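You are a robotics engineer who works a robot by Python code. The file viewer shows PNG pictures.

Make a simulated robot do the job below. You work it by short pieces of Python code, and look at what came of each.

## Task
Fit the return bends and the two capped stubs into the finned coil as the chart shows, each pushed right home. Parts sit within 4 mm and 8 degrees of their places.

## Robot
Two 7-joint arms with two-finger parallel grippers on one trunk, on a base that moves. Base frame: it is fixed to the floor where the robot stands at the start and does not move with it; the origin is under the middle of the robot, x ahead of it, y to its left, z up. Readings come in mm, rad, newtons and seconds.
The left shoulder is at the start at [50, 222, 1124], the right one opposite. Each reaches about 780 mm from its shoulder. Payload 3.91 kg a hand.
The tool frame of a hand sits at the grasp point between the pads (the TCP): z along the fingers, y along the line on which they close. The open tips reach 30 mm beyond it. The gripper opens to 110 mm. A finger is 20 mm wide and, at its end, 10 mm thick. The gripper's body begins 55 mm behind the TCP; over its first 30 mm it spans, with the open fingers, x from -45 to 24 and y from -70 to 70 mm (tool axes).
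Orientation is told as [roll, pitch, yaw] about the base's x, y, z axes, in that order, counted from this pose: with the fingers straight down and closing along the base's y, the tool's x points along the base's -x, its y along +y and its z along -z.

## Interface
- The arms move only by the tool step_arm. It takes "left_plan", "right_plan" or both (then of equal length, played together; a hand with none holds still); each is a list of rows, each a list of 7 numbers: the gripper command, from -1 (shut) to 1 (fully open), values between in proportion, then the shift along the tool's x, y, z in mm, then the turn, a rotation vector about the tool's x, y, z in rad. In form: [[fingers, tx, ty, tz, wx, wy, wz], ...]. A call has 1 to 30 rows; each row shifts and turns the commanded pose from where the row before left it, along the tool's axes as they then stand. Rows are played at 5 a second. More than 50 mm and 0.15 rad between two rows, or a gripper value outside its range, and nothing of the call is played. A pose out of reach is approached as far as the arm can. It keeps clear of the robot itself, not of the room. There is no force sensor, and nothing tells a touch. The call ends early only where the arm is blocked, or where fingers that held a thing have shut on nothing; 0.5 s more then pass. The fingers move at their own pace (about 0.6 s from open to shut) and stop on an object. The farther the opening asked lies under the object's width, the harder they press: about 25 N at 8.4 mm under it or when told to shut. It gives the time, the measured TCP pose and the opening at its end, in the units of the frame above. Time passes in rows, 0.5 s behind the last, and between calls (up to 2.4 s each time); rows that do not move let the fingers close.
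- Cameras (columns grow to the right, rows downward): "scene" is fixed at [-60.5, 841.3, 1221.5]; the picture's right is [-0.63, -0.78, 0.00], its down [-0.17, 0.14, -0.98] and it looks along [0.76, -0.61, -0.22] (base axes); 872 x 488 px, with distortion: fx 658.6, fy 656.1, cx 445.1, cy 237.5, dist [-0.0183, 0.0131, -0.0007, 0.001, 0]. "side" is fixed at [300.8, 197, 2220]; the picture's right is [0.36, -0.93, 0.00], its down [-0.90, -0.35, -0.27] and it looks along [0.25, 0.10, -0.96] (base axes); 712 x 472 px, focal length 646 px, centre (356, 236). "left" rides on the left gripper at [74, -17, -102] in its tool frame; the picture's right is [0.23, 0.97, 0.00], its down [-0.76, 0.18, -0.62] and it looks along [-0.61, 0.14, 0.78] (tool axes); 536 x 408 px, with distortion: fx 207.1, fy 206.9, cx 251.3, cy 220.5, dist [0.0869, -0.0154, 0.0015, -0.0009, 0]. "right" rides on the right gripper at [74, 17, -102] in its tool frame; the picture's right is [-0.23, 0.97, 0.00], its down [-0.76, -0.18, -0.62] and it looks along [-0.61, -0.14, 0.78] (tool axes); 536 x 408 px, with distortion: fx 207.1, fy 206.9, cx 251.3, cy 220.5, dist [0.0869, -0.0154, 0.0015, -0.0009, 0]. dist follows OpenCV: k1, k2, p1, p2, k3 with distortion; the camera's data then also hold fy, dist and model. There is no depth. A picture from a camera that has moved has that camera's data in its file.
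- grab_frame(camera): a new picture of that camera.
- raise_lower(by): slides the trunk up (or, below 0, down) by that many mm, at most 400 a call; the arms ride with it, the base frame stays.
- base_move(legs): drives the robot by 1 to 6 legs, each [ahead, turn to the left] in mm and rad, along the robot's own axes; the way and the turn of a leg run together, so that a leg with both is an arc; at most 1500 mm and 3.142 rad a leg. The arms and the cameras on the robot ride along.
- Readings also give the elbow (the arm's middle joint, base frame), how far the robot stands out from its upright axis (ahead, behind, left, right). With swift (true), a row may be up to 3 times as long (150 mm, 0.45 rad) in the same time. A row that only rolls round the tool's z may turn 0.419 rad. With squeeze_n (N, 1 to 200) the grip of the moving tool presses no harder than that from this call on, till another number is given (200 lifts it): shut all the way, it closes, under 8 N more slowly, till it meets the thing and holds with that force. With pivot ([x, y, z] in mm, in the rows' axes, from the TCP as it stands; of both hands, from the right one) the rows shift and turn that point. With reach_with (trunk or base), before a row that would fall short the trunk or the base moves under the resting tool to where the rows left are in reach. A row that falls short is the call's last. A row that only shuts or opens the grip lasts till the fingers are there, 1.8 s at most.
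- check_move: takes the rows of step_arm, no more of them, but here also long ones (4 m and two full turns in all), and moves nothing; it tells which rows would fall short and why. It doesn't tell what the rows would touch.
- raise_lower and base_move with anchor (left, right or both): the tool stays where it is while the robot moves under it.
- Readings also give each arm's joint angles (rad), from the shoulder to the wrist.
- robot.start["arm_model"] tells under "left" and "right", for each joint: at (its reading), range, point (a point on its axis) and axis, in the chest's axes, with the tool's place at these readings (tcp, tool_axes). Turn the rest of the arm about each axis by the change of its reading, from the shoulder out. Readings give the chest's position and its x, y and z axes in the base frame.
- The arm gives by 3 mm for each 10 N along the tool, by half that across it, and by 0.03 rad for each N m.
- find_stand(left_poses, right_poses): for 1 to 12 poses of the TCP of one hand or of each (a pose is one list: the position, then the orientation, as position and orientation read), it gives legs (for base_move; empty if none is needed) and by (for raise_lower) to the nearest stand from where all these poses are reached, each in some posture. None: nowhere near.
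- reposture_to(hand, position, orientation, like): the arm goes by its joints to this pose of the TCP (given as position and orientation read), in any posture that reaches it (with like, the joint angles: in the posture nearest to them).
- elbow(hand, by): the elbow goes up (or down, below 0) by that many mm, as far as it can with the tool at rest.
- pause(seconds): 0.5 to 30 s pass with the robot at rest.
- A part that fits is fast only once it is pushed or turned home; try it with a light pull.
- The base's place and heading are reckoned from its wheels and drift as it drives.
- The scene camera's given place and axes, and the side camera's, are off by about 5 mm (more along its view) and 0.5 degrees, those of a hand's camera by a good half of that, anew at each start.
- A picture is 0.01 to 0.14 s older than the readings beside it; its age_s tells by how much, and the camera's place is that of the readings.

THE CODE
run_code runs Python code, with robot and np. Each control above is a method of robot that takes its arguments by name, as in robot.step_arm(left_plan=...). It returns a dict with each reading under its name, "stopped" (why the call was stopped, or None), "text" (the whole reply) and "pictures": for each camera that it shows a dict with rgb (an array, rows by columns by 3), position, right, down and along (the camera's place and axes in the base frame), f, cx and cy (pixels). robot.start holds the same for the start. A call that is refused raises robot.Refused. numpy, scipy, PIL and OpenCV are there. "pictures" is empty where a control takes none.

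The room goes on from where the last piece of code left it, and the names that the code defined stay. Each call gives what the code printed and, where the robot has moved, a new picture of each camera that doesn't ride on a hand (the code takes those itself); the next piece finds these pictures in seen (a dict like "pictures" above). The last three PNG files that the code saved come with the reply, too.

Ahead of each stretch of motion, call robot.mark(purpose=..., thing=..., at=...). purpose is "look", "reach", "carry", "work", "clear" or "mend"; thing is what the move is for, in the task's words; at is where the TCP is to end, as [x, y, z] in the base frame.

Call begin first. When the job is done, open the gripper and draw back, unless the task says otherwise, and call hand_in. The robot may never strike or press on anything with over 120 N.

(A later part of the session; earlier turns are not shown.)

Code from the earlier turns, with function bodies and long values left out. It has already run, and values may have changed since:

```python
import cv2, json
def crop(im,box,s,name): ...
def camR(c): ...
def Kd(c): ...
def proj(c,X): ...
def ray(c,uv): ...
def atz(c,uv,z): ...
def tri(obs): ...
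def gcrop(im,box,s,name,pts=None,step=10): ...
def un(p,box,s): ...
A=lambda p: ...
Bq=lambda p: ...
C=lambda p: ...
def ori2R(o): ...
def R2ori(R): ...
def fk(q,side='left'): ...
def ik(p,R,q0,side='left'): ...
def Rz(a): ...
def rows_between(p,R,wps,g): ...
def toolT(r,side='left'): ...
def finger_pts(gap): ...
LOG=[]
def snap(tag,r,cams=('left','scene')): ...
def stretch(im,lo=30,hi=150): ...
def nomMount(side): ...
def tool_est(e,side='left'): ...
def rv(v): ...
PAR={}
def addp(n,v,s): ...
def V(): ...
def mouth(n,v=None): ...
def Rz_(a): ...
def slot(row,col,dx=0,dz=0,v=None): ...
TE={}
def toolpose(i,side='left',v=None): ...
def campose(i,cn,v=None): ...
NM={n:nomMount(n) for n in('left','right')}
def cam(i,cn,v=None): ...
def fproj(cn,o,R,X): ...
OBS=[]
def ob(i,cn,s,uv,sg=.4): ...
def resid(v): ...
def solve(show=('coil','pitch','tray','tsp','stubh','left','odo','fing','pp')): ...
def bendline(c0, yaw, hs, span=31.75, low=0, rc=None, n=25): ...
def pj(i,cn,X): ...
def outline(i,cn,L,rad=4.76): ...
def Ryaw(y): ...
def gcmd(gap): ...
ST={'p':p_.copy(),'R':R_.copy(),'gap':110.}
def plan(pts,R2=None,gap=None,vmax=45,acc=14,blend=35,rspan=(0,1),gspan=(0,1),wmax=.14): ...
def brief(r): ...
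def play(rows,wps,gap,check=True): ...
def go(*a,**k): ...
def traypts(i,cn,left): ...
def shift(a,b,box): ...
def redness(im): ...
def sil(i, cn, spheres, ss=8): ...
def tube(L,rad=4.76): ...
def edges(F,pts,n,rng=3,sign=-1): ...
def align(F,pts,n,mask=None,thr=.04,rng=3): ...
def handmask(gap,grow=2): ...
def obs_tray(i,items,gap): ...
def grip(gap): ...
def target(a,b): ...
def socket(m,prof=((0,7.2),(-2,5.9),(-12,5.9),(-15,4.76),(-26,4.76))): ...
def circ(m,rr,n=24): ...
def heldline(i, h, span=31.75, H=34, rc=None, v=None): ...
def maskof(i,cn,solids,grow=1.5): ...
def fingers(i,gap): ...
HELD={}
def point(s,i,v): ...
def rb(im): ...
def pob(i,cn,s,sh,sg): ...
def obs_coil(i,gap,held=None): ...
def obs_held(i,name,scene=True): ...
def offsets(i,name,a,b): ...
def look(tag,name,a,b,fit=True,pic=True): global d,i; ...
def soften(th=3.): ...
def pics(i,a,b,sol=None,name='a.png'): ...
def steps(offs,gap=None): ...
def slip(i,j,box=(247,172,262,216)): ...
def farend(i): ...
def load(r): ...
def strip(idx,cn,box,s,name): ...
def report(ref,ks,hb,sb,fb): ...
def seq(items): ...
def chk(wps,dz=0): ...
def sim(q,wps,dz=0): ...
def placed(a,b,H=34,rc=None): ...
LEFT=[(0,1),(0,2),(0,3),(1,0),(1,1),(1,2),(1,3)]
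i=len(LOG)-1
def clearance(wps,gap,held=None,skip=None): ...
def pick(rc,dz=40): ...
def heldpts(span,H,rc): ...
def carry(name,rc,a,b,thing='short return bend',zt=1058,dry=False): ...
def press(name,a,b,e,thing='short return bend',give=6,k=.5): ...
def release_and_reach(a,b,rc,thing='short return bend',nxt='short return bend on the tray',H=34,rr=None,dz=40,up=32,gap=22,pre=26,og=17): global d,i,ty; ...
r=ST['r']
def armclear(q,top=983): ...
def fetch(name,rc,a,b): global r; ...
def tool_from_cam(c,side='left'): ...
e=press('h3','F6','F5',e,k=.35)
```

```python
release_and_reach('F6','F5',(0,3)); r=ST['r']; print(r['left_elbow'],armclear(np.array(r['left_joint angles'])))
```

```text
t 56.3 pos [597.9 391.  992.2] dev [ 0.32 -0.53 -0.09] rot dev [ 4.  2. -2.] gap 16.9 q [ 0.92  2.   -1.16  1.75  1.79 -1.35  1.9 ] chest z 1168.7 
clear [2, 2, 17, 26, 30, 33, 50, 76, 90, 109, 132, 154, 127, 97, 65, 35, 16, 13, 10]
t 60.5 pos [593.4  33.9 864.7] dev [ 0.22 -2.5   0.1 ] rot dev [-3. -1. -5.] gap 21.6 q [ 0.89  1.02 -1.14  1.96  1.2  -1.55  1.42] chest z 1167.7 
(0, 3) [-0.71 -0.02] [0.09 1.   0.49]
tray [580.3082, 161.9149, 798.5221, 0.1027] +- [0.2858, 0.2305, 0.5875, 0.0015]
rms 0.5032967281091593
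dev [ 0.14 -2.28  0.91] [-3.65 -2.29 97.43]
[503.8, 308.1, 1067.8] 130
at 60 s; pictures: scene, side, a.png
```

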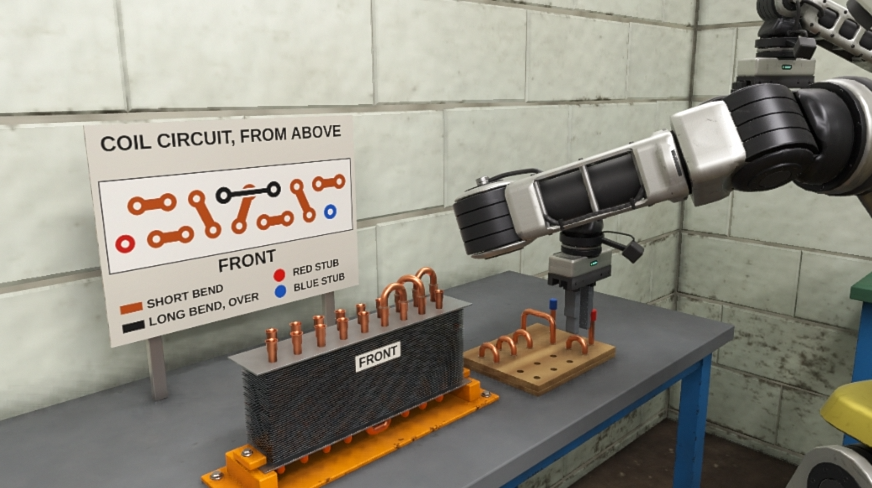

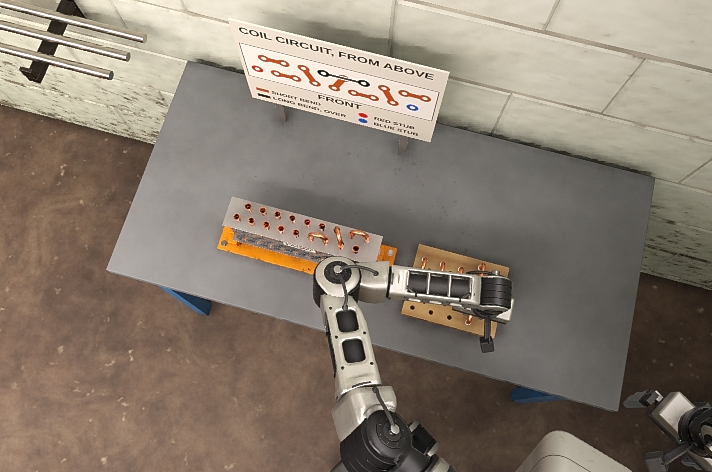

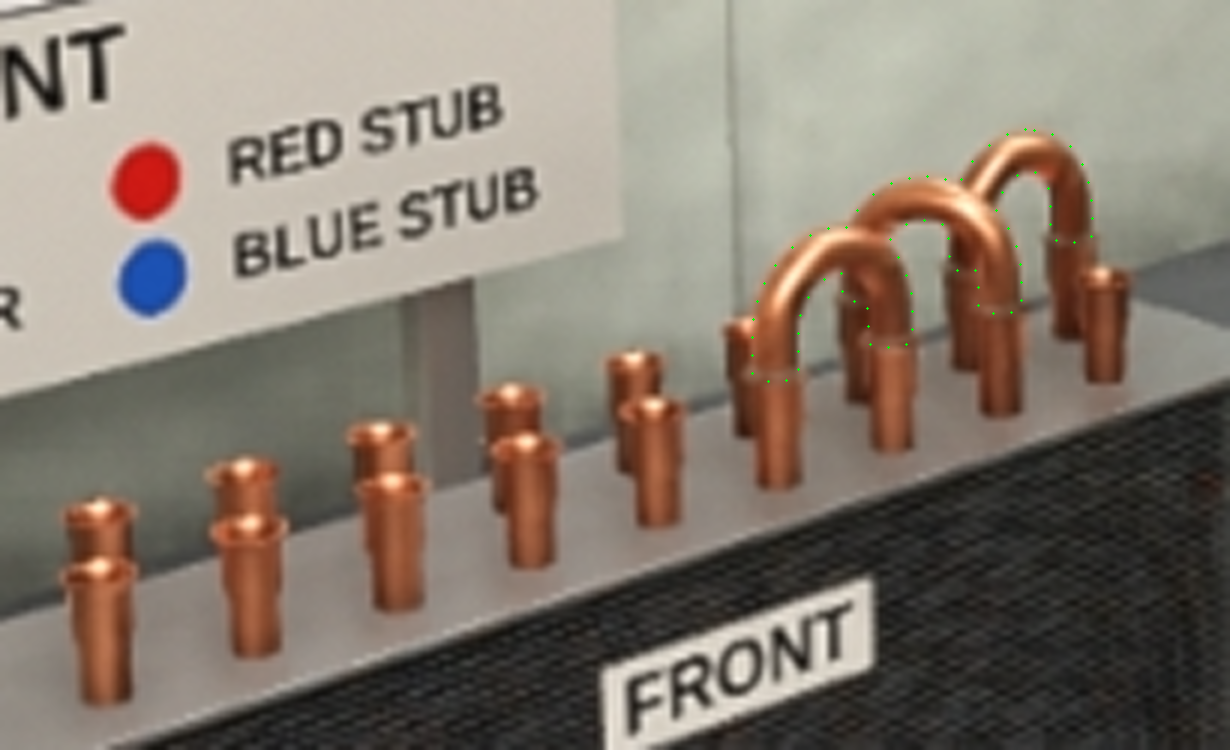

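```python
ST['p']=ST['p']+[.1,-.5,0]
def pick(rc,dz=40,k=.2):
    G=slot(*rc,0,dz); dv=toolpose(len(LOG)-1)[0]-ST['p']; G=G-k*np.r_[dv[:2],0]
    rows,wps,gap=plan([G+[0,0,12],G],Ryaw(PAR['tray'][0][3]),rspan=(0,.5),acc=12)
    r=play(rows+[[-1,0,0,0,0,0,0]],wps,0); d=snap(f'grip{rc}',r); d['cmd']=ST['p'].copy(); return r
e=fetch('h4',(0,3),'F4','B4')
```

```text
t 61.8 pos [593.4  37.  837.9] dev [ 0.15  0.36 -0.62] rot dev [-3.  1. -3.] gap 9.0 q [ 0.84  1.01 -1.16  1.92  1.15 -1.49  1.4 ] chest z 1167.7 
213.6 [497.9, 309.3, 1060.1]
clear [15, 15, 21, 36, 65, 106, 146, 142, 107, 81, 47, 26, 23, 24, 25, 19, 13]
t 65.6 pos [ 609.1  432.4 1017.6] dev [ 0.82  0.5  -1.21] rot dev [-1.  3.  0.] gap 9.0 q [ 1.2   1.95 -1.23  1.57  1.7  -1.56 -0.33] chest z 1168.2 
elbow [320.6, 439.8, 1208.4]
mouths F0[-1.62  0.02](1.00) F1[-1.21 -0.03](0.99) F2[-1.15  0.07](0.95) F3[-0.77  0.12](0.98) F4[-1.23 -0.39](0.68) F8[-0.46 -0.34](1.00) B0[-1.23 -0.06](1.00) B1[-0.87 -0.02](1.00) B2[-0.53  0.1 ](1.00) B3[-0.74  0.22](0.91)
hand held (array([-0.72,  0.9 ]), np.float64(-0.06135938544365707), np.float64(0.18374558303886926), np.float64(0.2677355556298642))
scene leg 1 (array([-1.22,  3.07]), np.float64(1.1128871272533547), np.float64(0.47244094488188976), np.float64(0.29990880225529915))
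scene leg -1 (array([ 1.27, -4.3 ]), np.float64(1.3497823629734462), np.float64(0.25), np.float64(0.05136591228170606))
coil [580.8872, 564.5489, 953.7871, 0.1015] +- [0.3484, 0.2737, 0.4999, 0.0012]
n34left [0.0534, 0.4003, 0.2445, 0.0002, 0.0001, 0.0] +- [0.2662, 0.2572, 0.2643, 0.0009, 0.001, 0.0009]
rms 0.5024330813374834
tips-mouths [[0.85, -0.23, 13.55], [0.85, -0.26, 13.58]] held [-0.436, -0.049, 18.022, 0.009, -0.003] tool dev [0.56 0.17 0.56] ori [  -1.      2.02 -422.7 ]
at 66 s; pictures: scene, side, a.png
```

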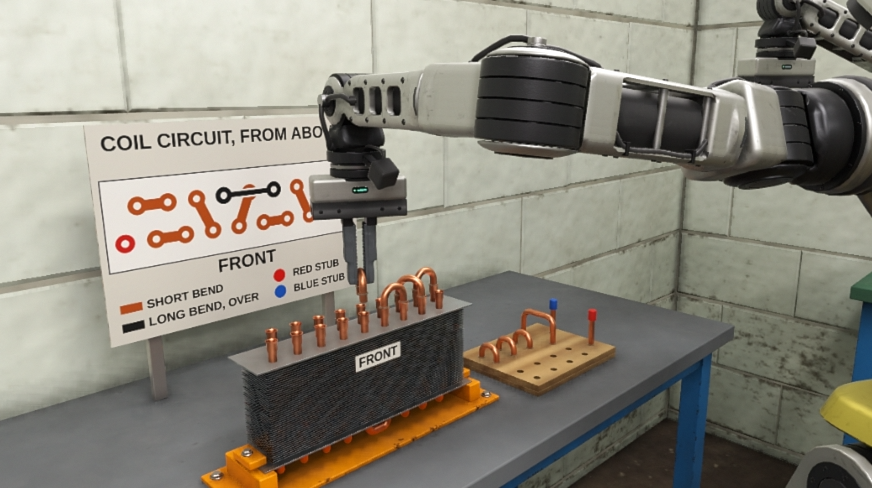

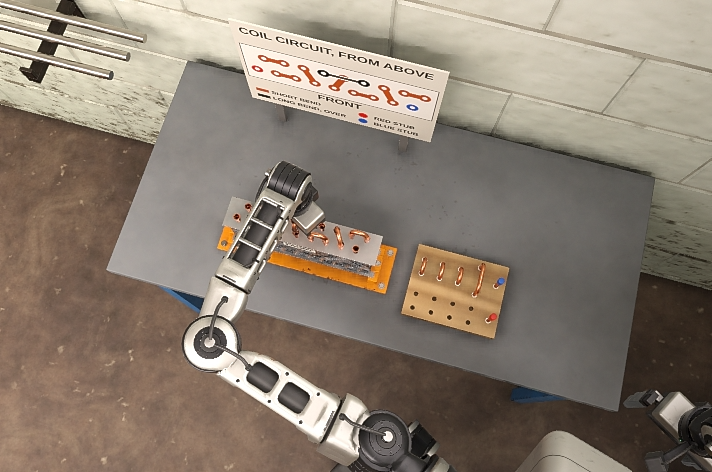

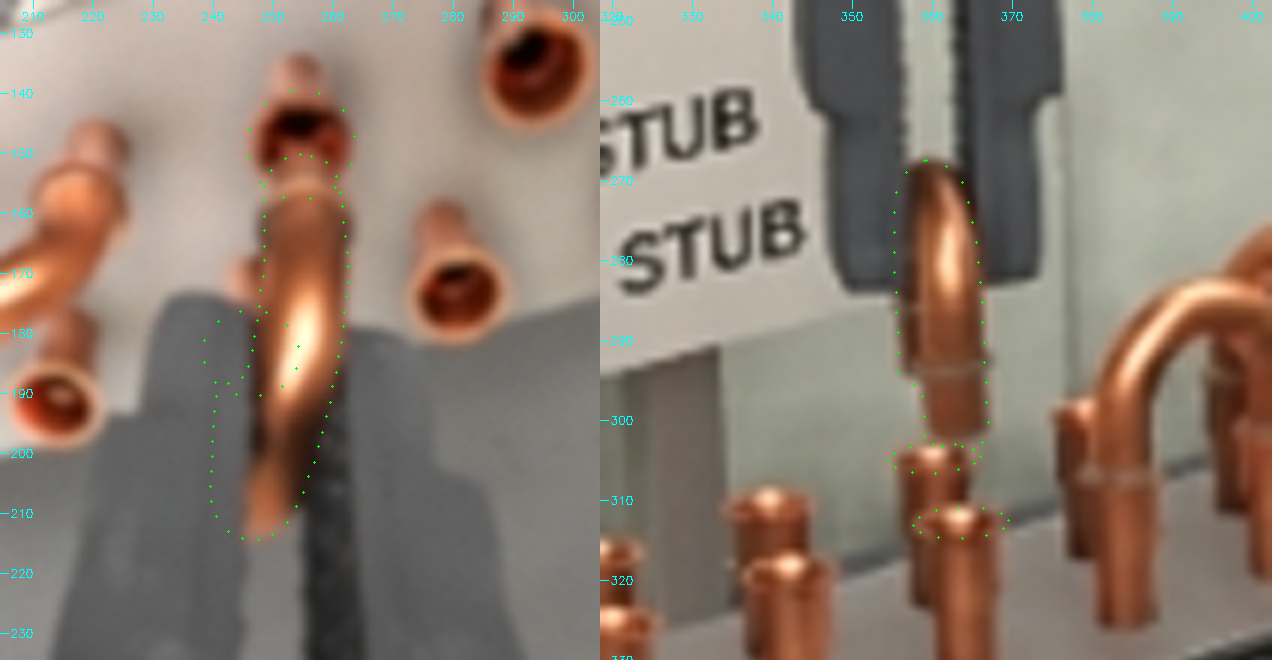

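```python
e=press('h4','F4','B4',e,k=.25)
```

```text
t 67.2 pos [608.6 432.4 994.7] dev [1.03 0.21 5.79] rot dev [ 5. -6.  0.] gap 9.0 q [ 1.19  1.95 -1.31  1.59  1.71 -1.47 -0.32] chest z 1170.2 
mouths F0[0.88 0.42](1.00) F1[0.72 0.49](1.00) F2[0.41 0.74](0.92) F3[0.38 0.59](0.99) F8[0.58 0.21](1.00) B0[0.66 0.43](1.00) B1[0.45 0.37](1.00) B2[0.52 0.51](1.00) B3[0.55 0.74](0.72)
rms 0.49708776564007084
tips-mouths [[0.22, -0.25, -11.33], [0.24, -0.25, -11.12]] held [-0.44, -0.051, 18.028, 0.009, -0.003] tool dev [ 0.3 -0.3  5.7] ori [   6.12   -3.66 -422.16]
load 0.92 far 213.7 213.8
at 67 s; pictures: scene, side, a.png
```

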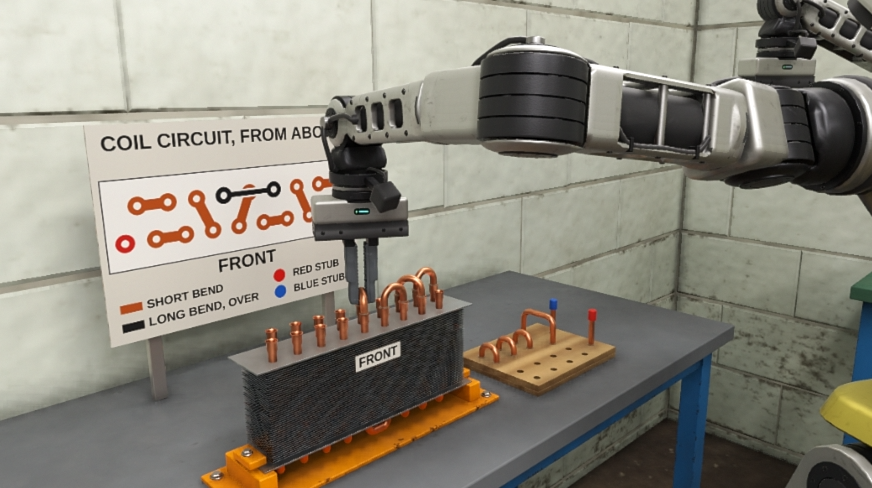

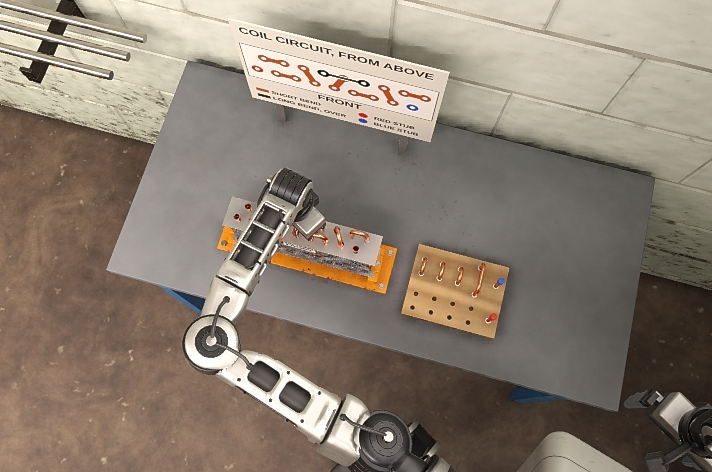

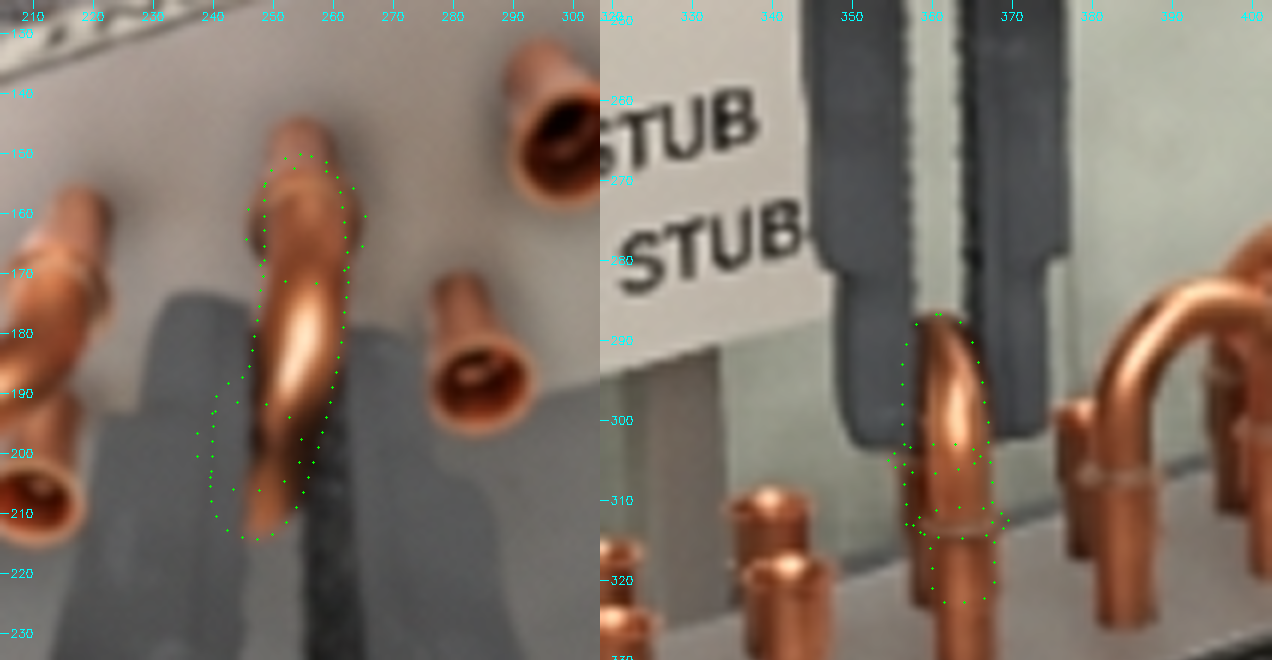

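```python
release_and_reach('F4','B4',(1,0)); r=ST['r']; print(r['left_elbow'],armclear(np.array(r['left_joint angles'])))
```

```text
t 67.9 pos [606.6 432.6 993.1] dev [-0.97  0.41  0.19] rot dev [-5.  2. -2.] gap 16.7 q [ 1.18  1.95 -1.31  1.58  1.72 -1.48 -0.33] chest z 1169.1 
clear [3, 4, 18, 27, 27, 27, 39, 66, 71, 58, 33, 17, 11]
t 70.9 pos [659.4 170.8 863.3] dev [-0.4   0.72 -1.28] rot dev [-1. -4. -0.] gap 22.0 q [ 0.95  1.33 -1.22  1.76  1.38 -1.34  0.98] chest z 1169.0 
(1, 0) [-0.31  0.33] [-0.12  1.    0.32]
(1, 1) [-0.14  0.27] [-0.21  1.    0.31]
(1, 2) [-0.21  0.14] [-0.4   0.99  0.3 ]
(1, 3) [-0.36  0.04] [-0.57  0.86  0.23]
tray [580.2831, 161.8832, 798.6062, 0.1021] +- [0.2629, 0.21, 0.5689, 0.0013]
rms 0.49489906863448535
dev [-0.12  0.81 -0.27] [ -0.03  -3.44 103.58]
[464.0, 370.6, 1123.6] 118
at 71 s; pictures: scene, side, a.png
```

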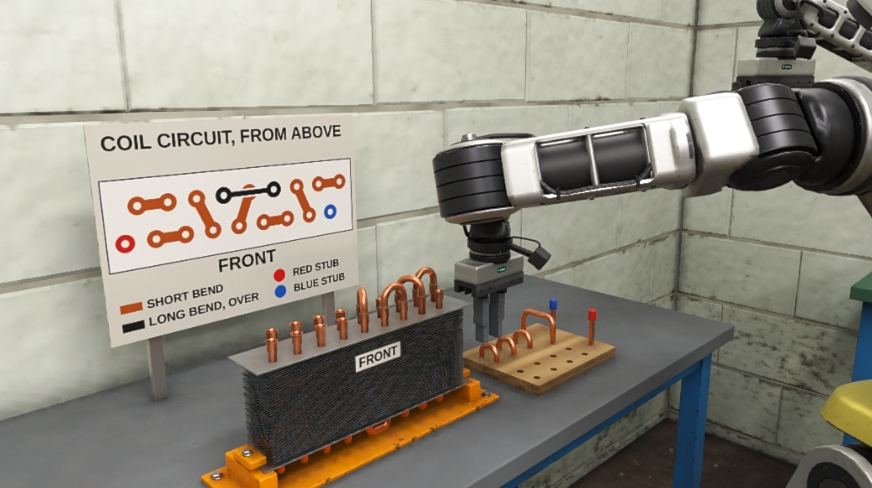

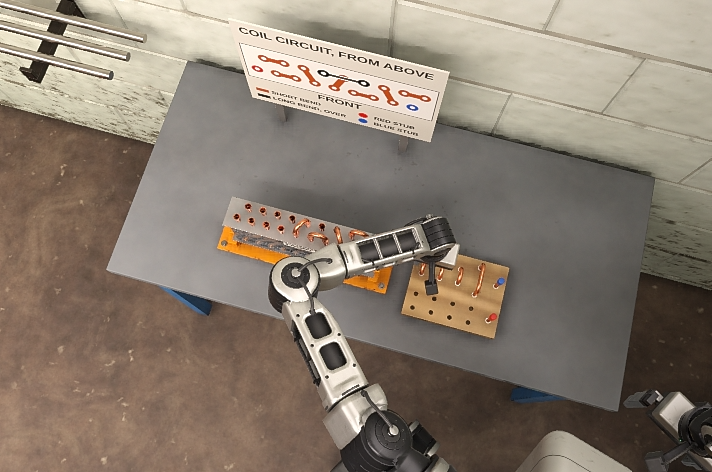

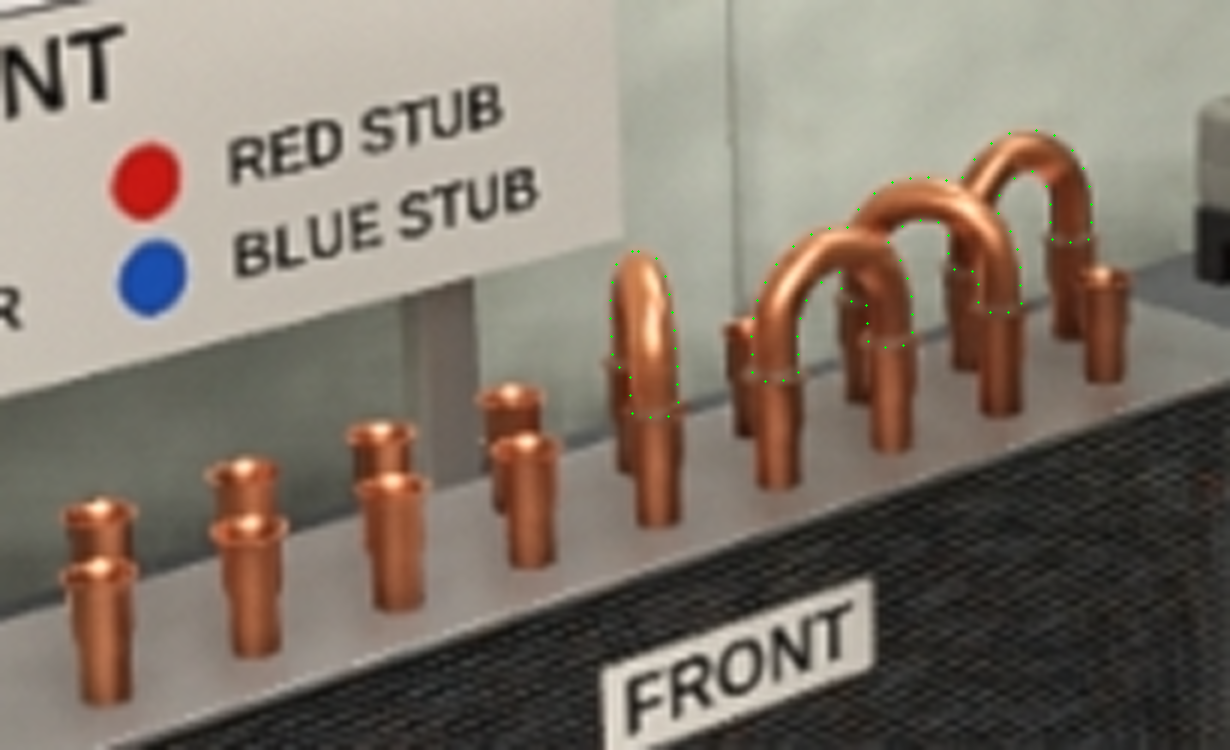

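```python
def fetch(name,rc,a,b):
    global r
    r=pick(rc); assert 7<r['left_finger_gap']<11; print(farend(len(LOG)-1),r['left_elbow'])
    LEFT.remove(rc); HELD[name]=(31.75,34,None); addp(name,[0,0,17.5,0,0],[.7,.15,.7,.015,.015])
    r=carry(name,rc,a,b); print('elbow',r['left_elbow'])
    return look('hov'+name,name,a,b)
e=fetch('h5',(1,0),'F3','B2')
```

```text
t 72.3 pos [660.8 170.7 838.3] dev [ 0.92  0.82 -0.31] rot dev [ 1. -2. -0.] gap 8.6 q [ 0.9   1.3  -1.24  1.72  1.35 -1.28  0.97] chest z 1169.0 
231.4 [467.3, 370.9, 1111.7]
clear [22, 22, 30, 56, 77, 86, 73, 39, 25, 23, 23, 24, 23, 20, 13]
t 75.8 pos [ 603.6  479.6 1017.3] dev [ 0.11  0.45 -1.52] rot dev [-2. -3.  2.] gap 8.6 q [ 1.23  1.96 -1.28  1.43  1.7  -1.56  0.56] chest z 1170.1 
elbow [316.9, 443.2, 1205.3]
mouths F0[-1.18 -0.21](0.99) F1[-0.87  0.01](1.00) F2[-0.83  0.21](0.88) F3[-0.95 -0.34](0.61) B3[-0.69  0.2 ](0.94) B5[-0.38  0.41](1.00)
hand held (array([-1.16, -0.12]), np.float64(0.2566708878569394), np.float64(0.176056338028169), np.float64(0.23268721868062886))
scene leg 1 (array([0.3 , 0.15]), np.float64(-0.06515698007196363), np.float64(0.47580645161290325), np.float64(0.1568220817577592))
scene leg -1 (array([ 0.57, -0.97]), np.float64(-0.360364707568464), np.float64(0.456), np.float64(0.13519601197132125))
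coil [581.1311, 564.5579, 953.7785, 0.1008] +- [0.2905, 0.2374, 0.4469, 0.0011]
n38left [-0.5154, 0.1273, 0.3799, 0.0002, 0.0002, 0.0] +- [0.2462, 0.2088, 0.2957, 0.001, 0.001, 0.0009]
rms 0.49858239359290063
tips-mouths [[-0.33, -0.04, 12.55], [-0.35, 0.02, 12.72]] held [0.081, -0.107, 17.499, 0.024, -0.004] tool dev [-0.99  0.75 -0.91] ori [ -2.99  -1.83 626.1 ]
at 76 s; pictures: scene, side, a.png
```

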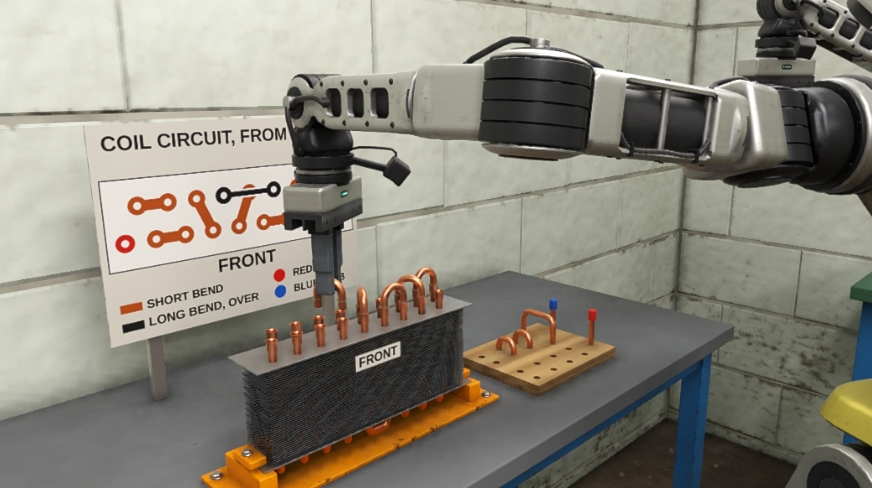

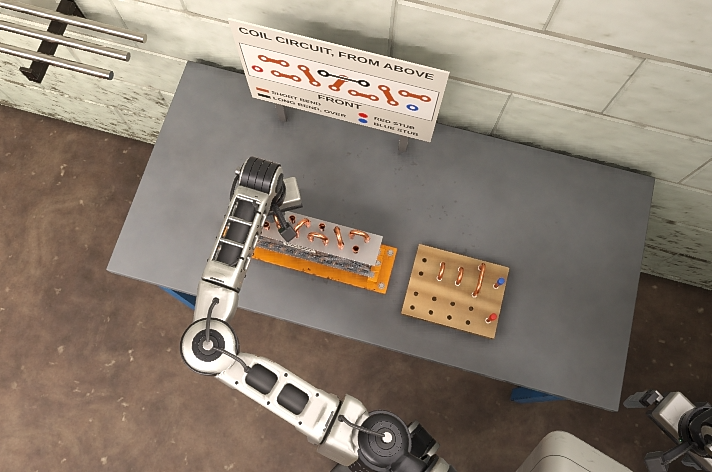

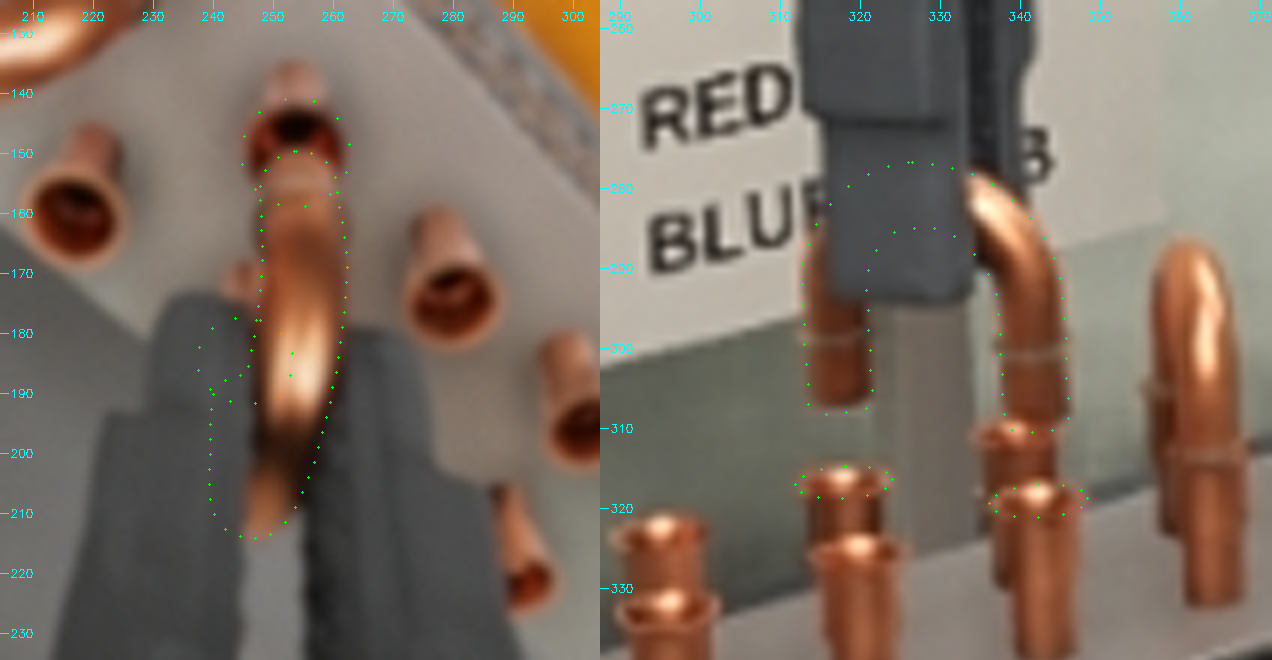

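```python
e=press('h5','F3','B2',e,k=.25)
```

```text
t 77.4 pos [603.9 479.1 993.2] dev [ 0.32 -0.25  4.84] rot dev [-2. -5.  2.] gap 8.6 q [ 1.22  1.95 -1.35  1.42  1.72 -1.48  0.56] chest z 1171.3 
mouths F0[ 0.45 -0.28](0.96) F1[ 0.61 -0.16](0.94) F2[ 0.31 -0.16](0.65) B3[ 0.19 -0.02](0.99) B5[ 0.37 -0.49](0.81)
rms 0.4960516613556838
tips-mouths [[0.84, -1.02, -10.93], [0.82, -0.96, -10.73]] held [0.074, -0.107, 17.501, 0.024, -0.004] tool dev [-0.06 -0.38  6.07] ori [ -4.48  -2.45 626.44]
load 1.76 far 213.7 213.9
at 77 s; pictures: scene, side, a.png
```

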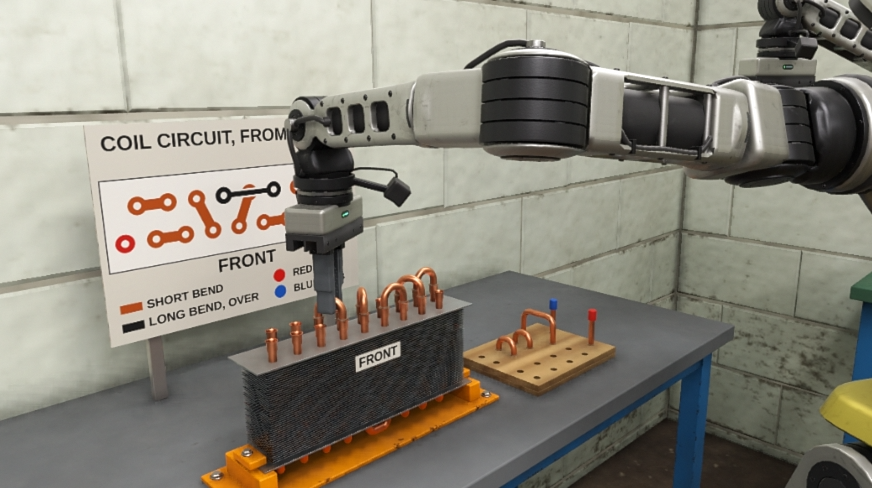

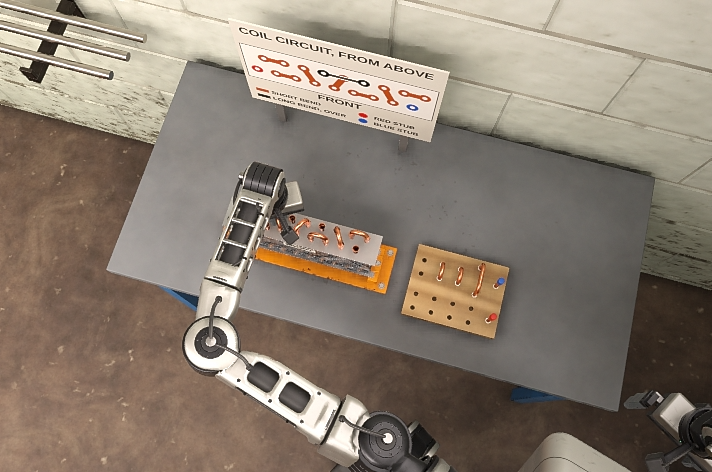

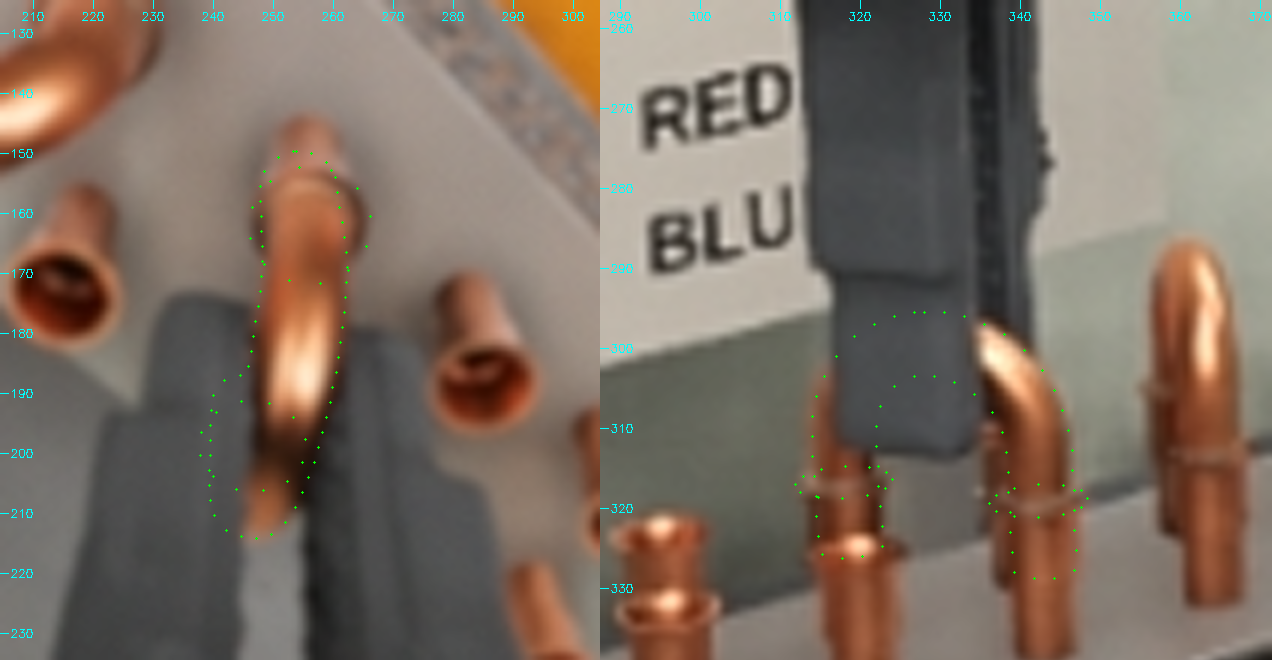

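```python
release_and_reach('F3','B2',(1,1)); r=ST['r']; ac=armclear(np.array(r['left_joint angles'])); print(r['left_elbow'],ac)
import shutil; shutil.copy('a.png','b.png')
assert ac>100 and np.abs(toolpose(i)[0]-ST['p']).max()<3
e=fetch('h6',(1,1),'B1','B0')
```

```text
t 78.3 pos [604.6 480.3 992.6] dev [1.02 0.95 0.24] rot dev [3. 3. 1.] gap 16.9 q [ 1.22  1.95 -1.35  1.43  1.71 -1.48  0.56] chest z 1168.5 
clear [3, 3, 17, 27, 27, 26, 26, 40, 73, 98, 110, 72, 37, 17, 11]
t 81.8 pos [664.4 127.6 864.4] dev [ 0.29 -0.6  -0.21] rot dev [-2. -3.  0.] gap 21.8 q [ 1.    1.22 -1.24  1.74  1.35 -1.4   1.06] chest z 1168.6 
(1, 1) [-0.27 -0.26] [-0.16  1.    0.27]
(1, 2) [-0.47 -0.09] [-0.26  0.98  0.26]
(1, 3) [-0.64 -0.35] [-0.53  1.    0.33]
tray [580.2419, 161.8971, 798.6277, 0.1018] +- [0.2512, 0.2028, 0.5234, 0.0012]
rms 0.49448673035149254
dev [-0.63 -0.32  0.49] [ -1.86  -0.91 101.6 ]
[485.3, 348.5, 1108.9] 126
t 83.3 pos [664.4 128.  838.3] dev [ 0.18 -0.21 -0.33] rot dev [-4. -3.  0.] gap 9.1 q [ 0.95  1.19 -1.25  1.7   1.31 -1.34  1.05] chest z 1168.6 
230.4 [487.4, 343.6, 1100.6]
clear [22, 22, 34, 53, 85, 120, 115, 95, 61, 33, 24, 23, 24, 27, 25, 25, 25, 19, 13]
t 87.4 pos [ 612.2  536.7 1017.4] dev [ 0.6   0.94 -1.38] rot dev [ 3.  0. -1.] gap 9.1 q [ 1.24  1.87 -1.26  1.12  1.66 -1.6   1.39] chest z 1169.0 
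elbow [342.1, 438.5, 1198.5]
mouths B3[-0.68  1.26](0.59)
hand held (array([0.75, 2.43]), np.float64(0.0001494705092054772), np.float64(0.04929577464788732), np.float64(0.11686337297345278))
scene leg 1 (array([1.37, 0.34]), np.float64(-0.6222885427576984), np.float64(0.6141732283464567), np.float64(0.13051575183947473))
scene leg -1 (array([ 0.96, -0.02]), np.float64(-0.4686328563531881), np.float64(0.6541353383458647), np.float64(0.3570567798613121))
coil [581.0916, 564.6496, 953.6863, 0.1009] +- [0.2487, 0.2158, 0.4159, 0.001]
n42left [-0.125, -0.4764, -0.0517, -0.0002, 0.0, -0.0] +- [0.2824, 0.2557, 0.3763, 0.001, 0.001, 0.001]
rms 0.501162670674813
tips-mouths [[-0.72, 0.19, 12.99], [-0.7, 0.2, 12.83]] held [-0.082, 0.079, 17.227, -0.017, 0.007] tool dev [-0.04  0.4  -0.96] ori [  -0.33   -1.72 1671.12]
at 87 s; pictures: scene, side, b.png, a.png
```

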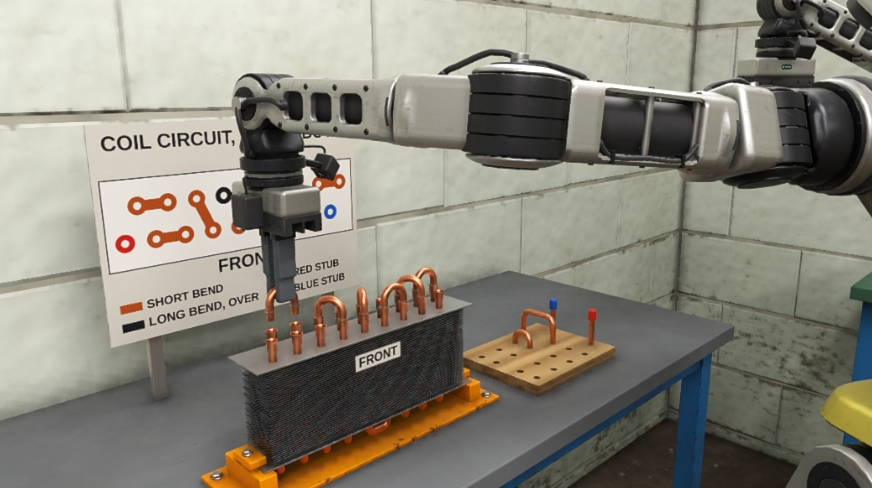

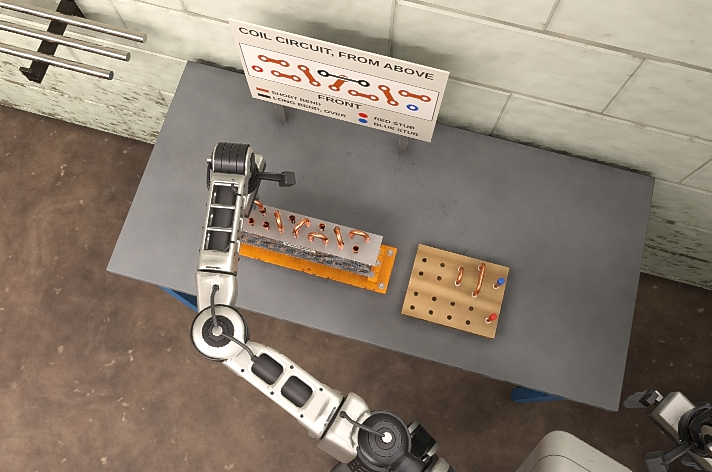

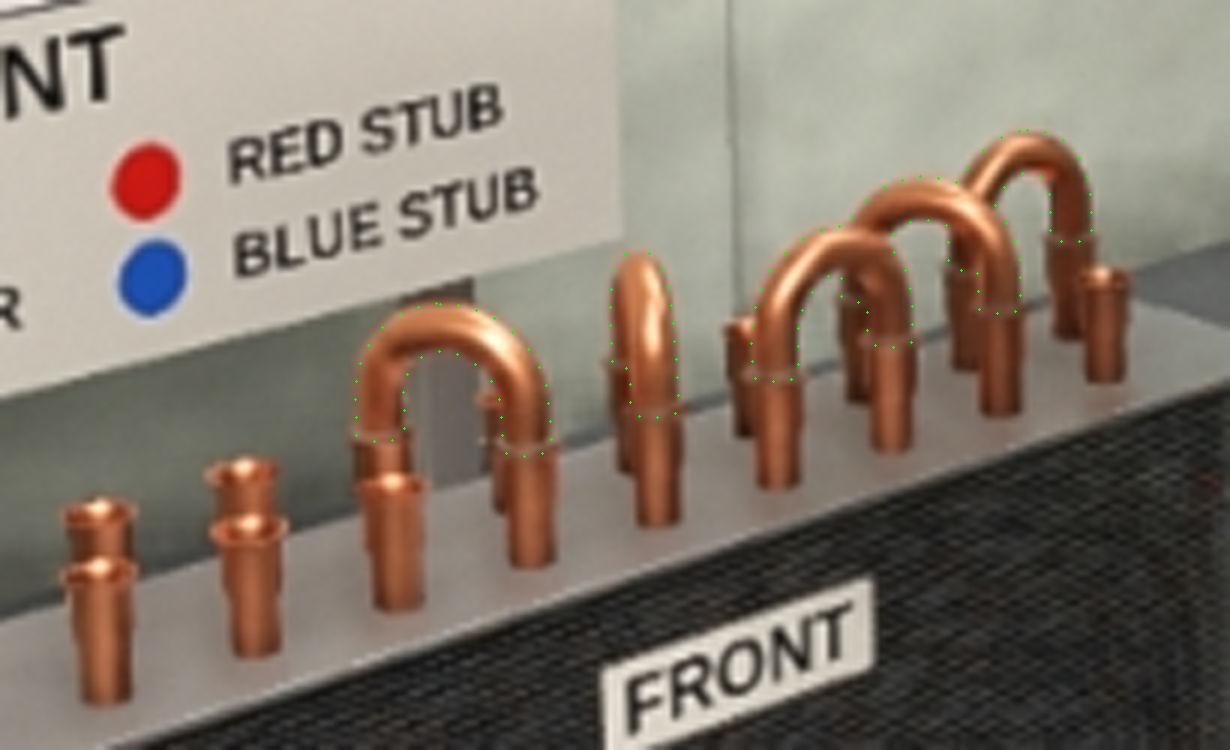

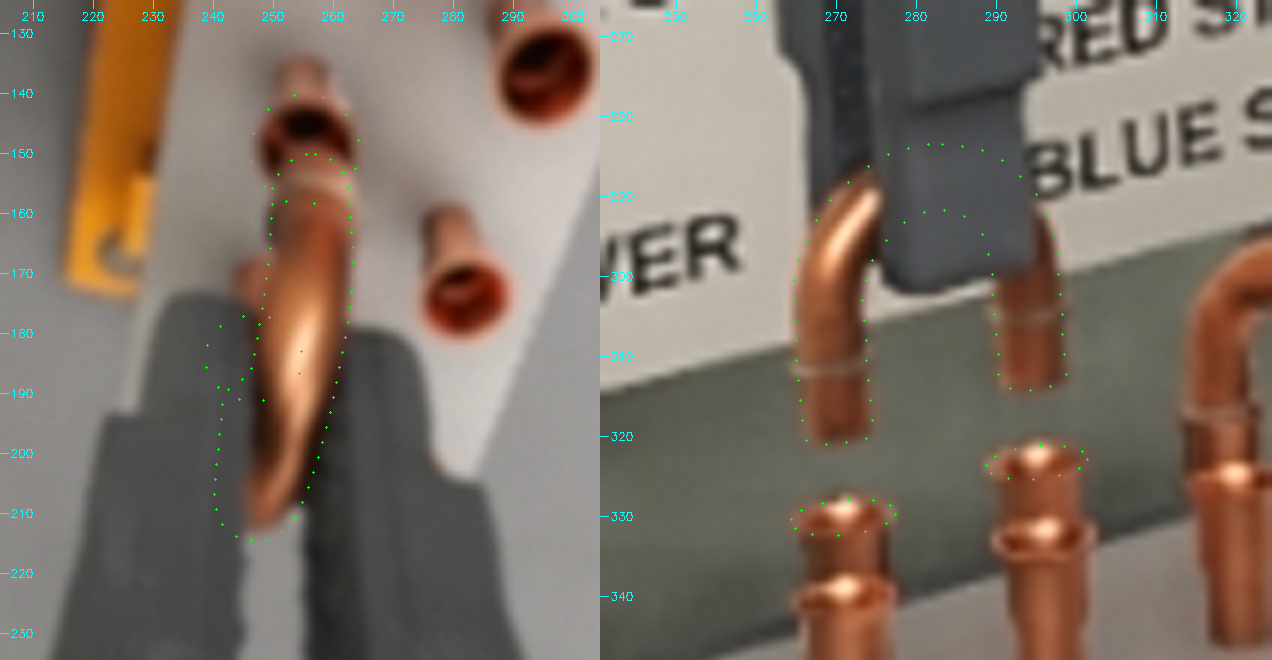

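```python
def maskof(i,cn,solids,grow=1.5):
    im=LOG[i][cn]['rgb']; m=np.zeros(im.shape[:2],np.uint8); o,Rc=campose(i,cn)
    for s in solids:
        Y=(s-o)@Rc.T
        if Y[:,2].min()<10 or (np.hypot(Y[:,0],Y[:,1])/Y[:,2]).max()>1.9: continue
        q=fproj(cn,o,Rc,s)+PAR['pp'][0]
        cv2.fillConvexPoly(m,cv2.convexHull(np.round(q*16).astype(np.int32)),1,cv2.LINE_8,4)
    k=int(np.ceil(grow)); return cv2.dilate(m,cv2.getStructuringElement(cv2.MORPH_ELLIPSE,(2*k+1,)*2))>0
OBS[:]=[o for o in OBS if o[0]!=i]
obs_coil(i,9,tube(heldline(i,PAR['h6'][0]))); obs_held(i,'h6'); solve(show=('coil',f'n{i}left')); e=offsets(i,'h6','B1','B0'); pics(i,'B1','B0',tube(heldline(i,PAR['h6'][0])),'b.png')
assert np.abs(e[:,:2]).max()<1.5
e=press('h6','B1','B0',e,k=.6)
```

```text
mouths F1[ 0.39 -0.03](0.86) F2[ 0.32 -0.28](1.00) B1[ 0.65 -0.02](0.68) B3[0.44 0.15](1.00)
hand held (array([-0.38, -1.32]), np.float64(-0.501144539516229), np.float64(0.1872791519434629), np.float64(0.15433213198402068))
scene leg 1 (array([0.6 , 0.66]), np.float64(-0.5788826033441721), np.float64(0.49606299212598426), np.float64(0.11991161852388199))
scene leg -1 (array([0.15, 0.13]), np.float64(-0.4784605873560385), np.float64(0.6716417910447762), np.float64(0.3271167849359366))
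coil [581.0081, 564.6227, 953.8672, 0.1012] +- [0.2419, 0.2131, 0.4029, 0.0009]
n42left [0.0741, -0.3987, -0.0053, -0.0001, -0.0, -0.0001] +- [0.2362, 0.215, 0.3188, 0.001, 0.001, 0.001]
rms 0.4968304412063535
tips-mouths [[0.19, -0.41, 12.29], [0.21, -0.39, 12.18]] held [0.719, -0.003, 17.762, -0.003, 0.005] tool dev [ 0.16  0.48 -0.91] ori [  -0.42   -1.76 1671.04]
t 89.0 pos [613.5 536.9 994.4] dev [2.01 0.45 5.67] rot dev [ 3. -8.  1.] gap 9.1 q [ 1.23  1.87 -1.35  1.13  1.7  -1.51  1.39] chest z 1168.8 
mouths F1[-0.48 -0.1 ](0.74) F2[-0.97 -0.09](0.99) B3[-1.55  0.2 ](1.00)
rms 0.4968759520269883
tips-mouths [[0.66, -0.75, -10.14], [0.64, -0.74, -10.26]] held [0.715, -0.002, 17.76, -0.003, 0.005] tool dev [ 0.42 -0.55  6.68] ori [  -8.01   -1.62 1672.32]
load 1.63 far 212.6 212.3
at 89 s; pictures: scene, side, b.png, a.png
```

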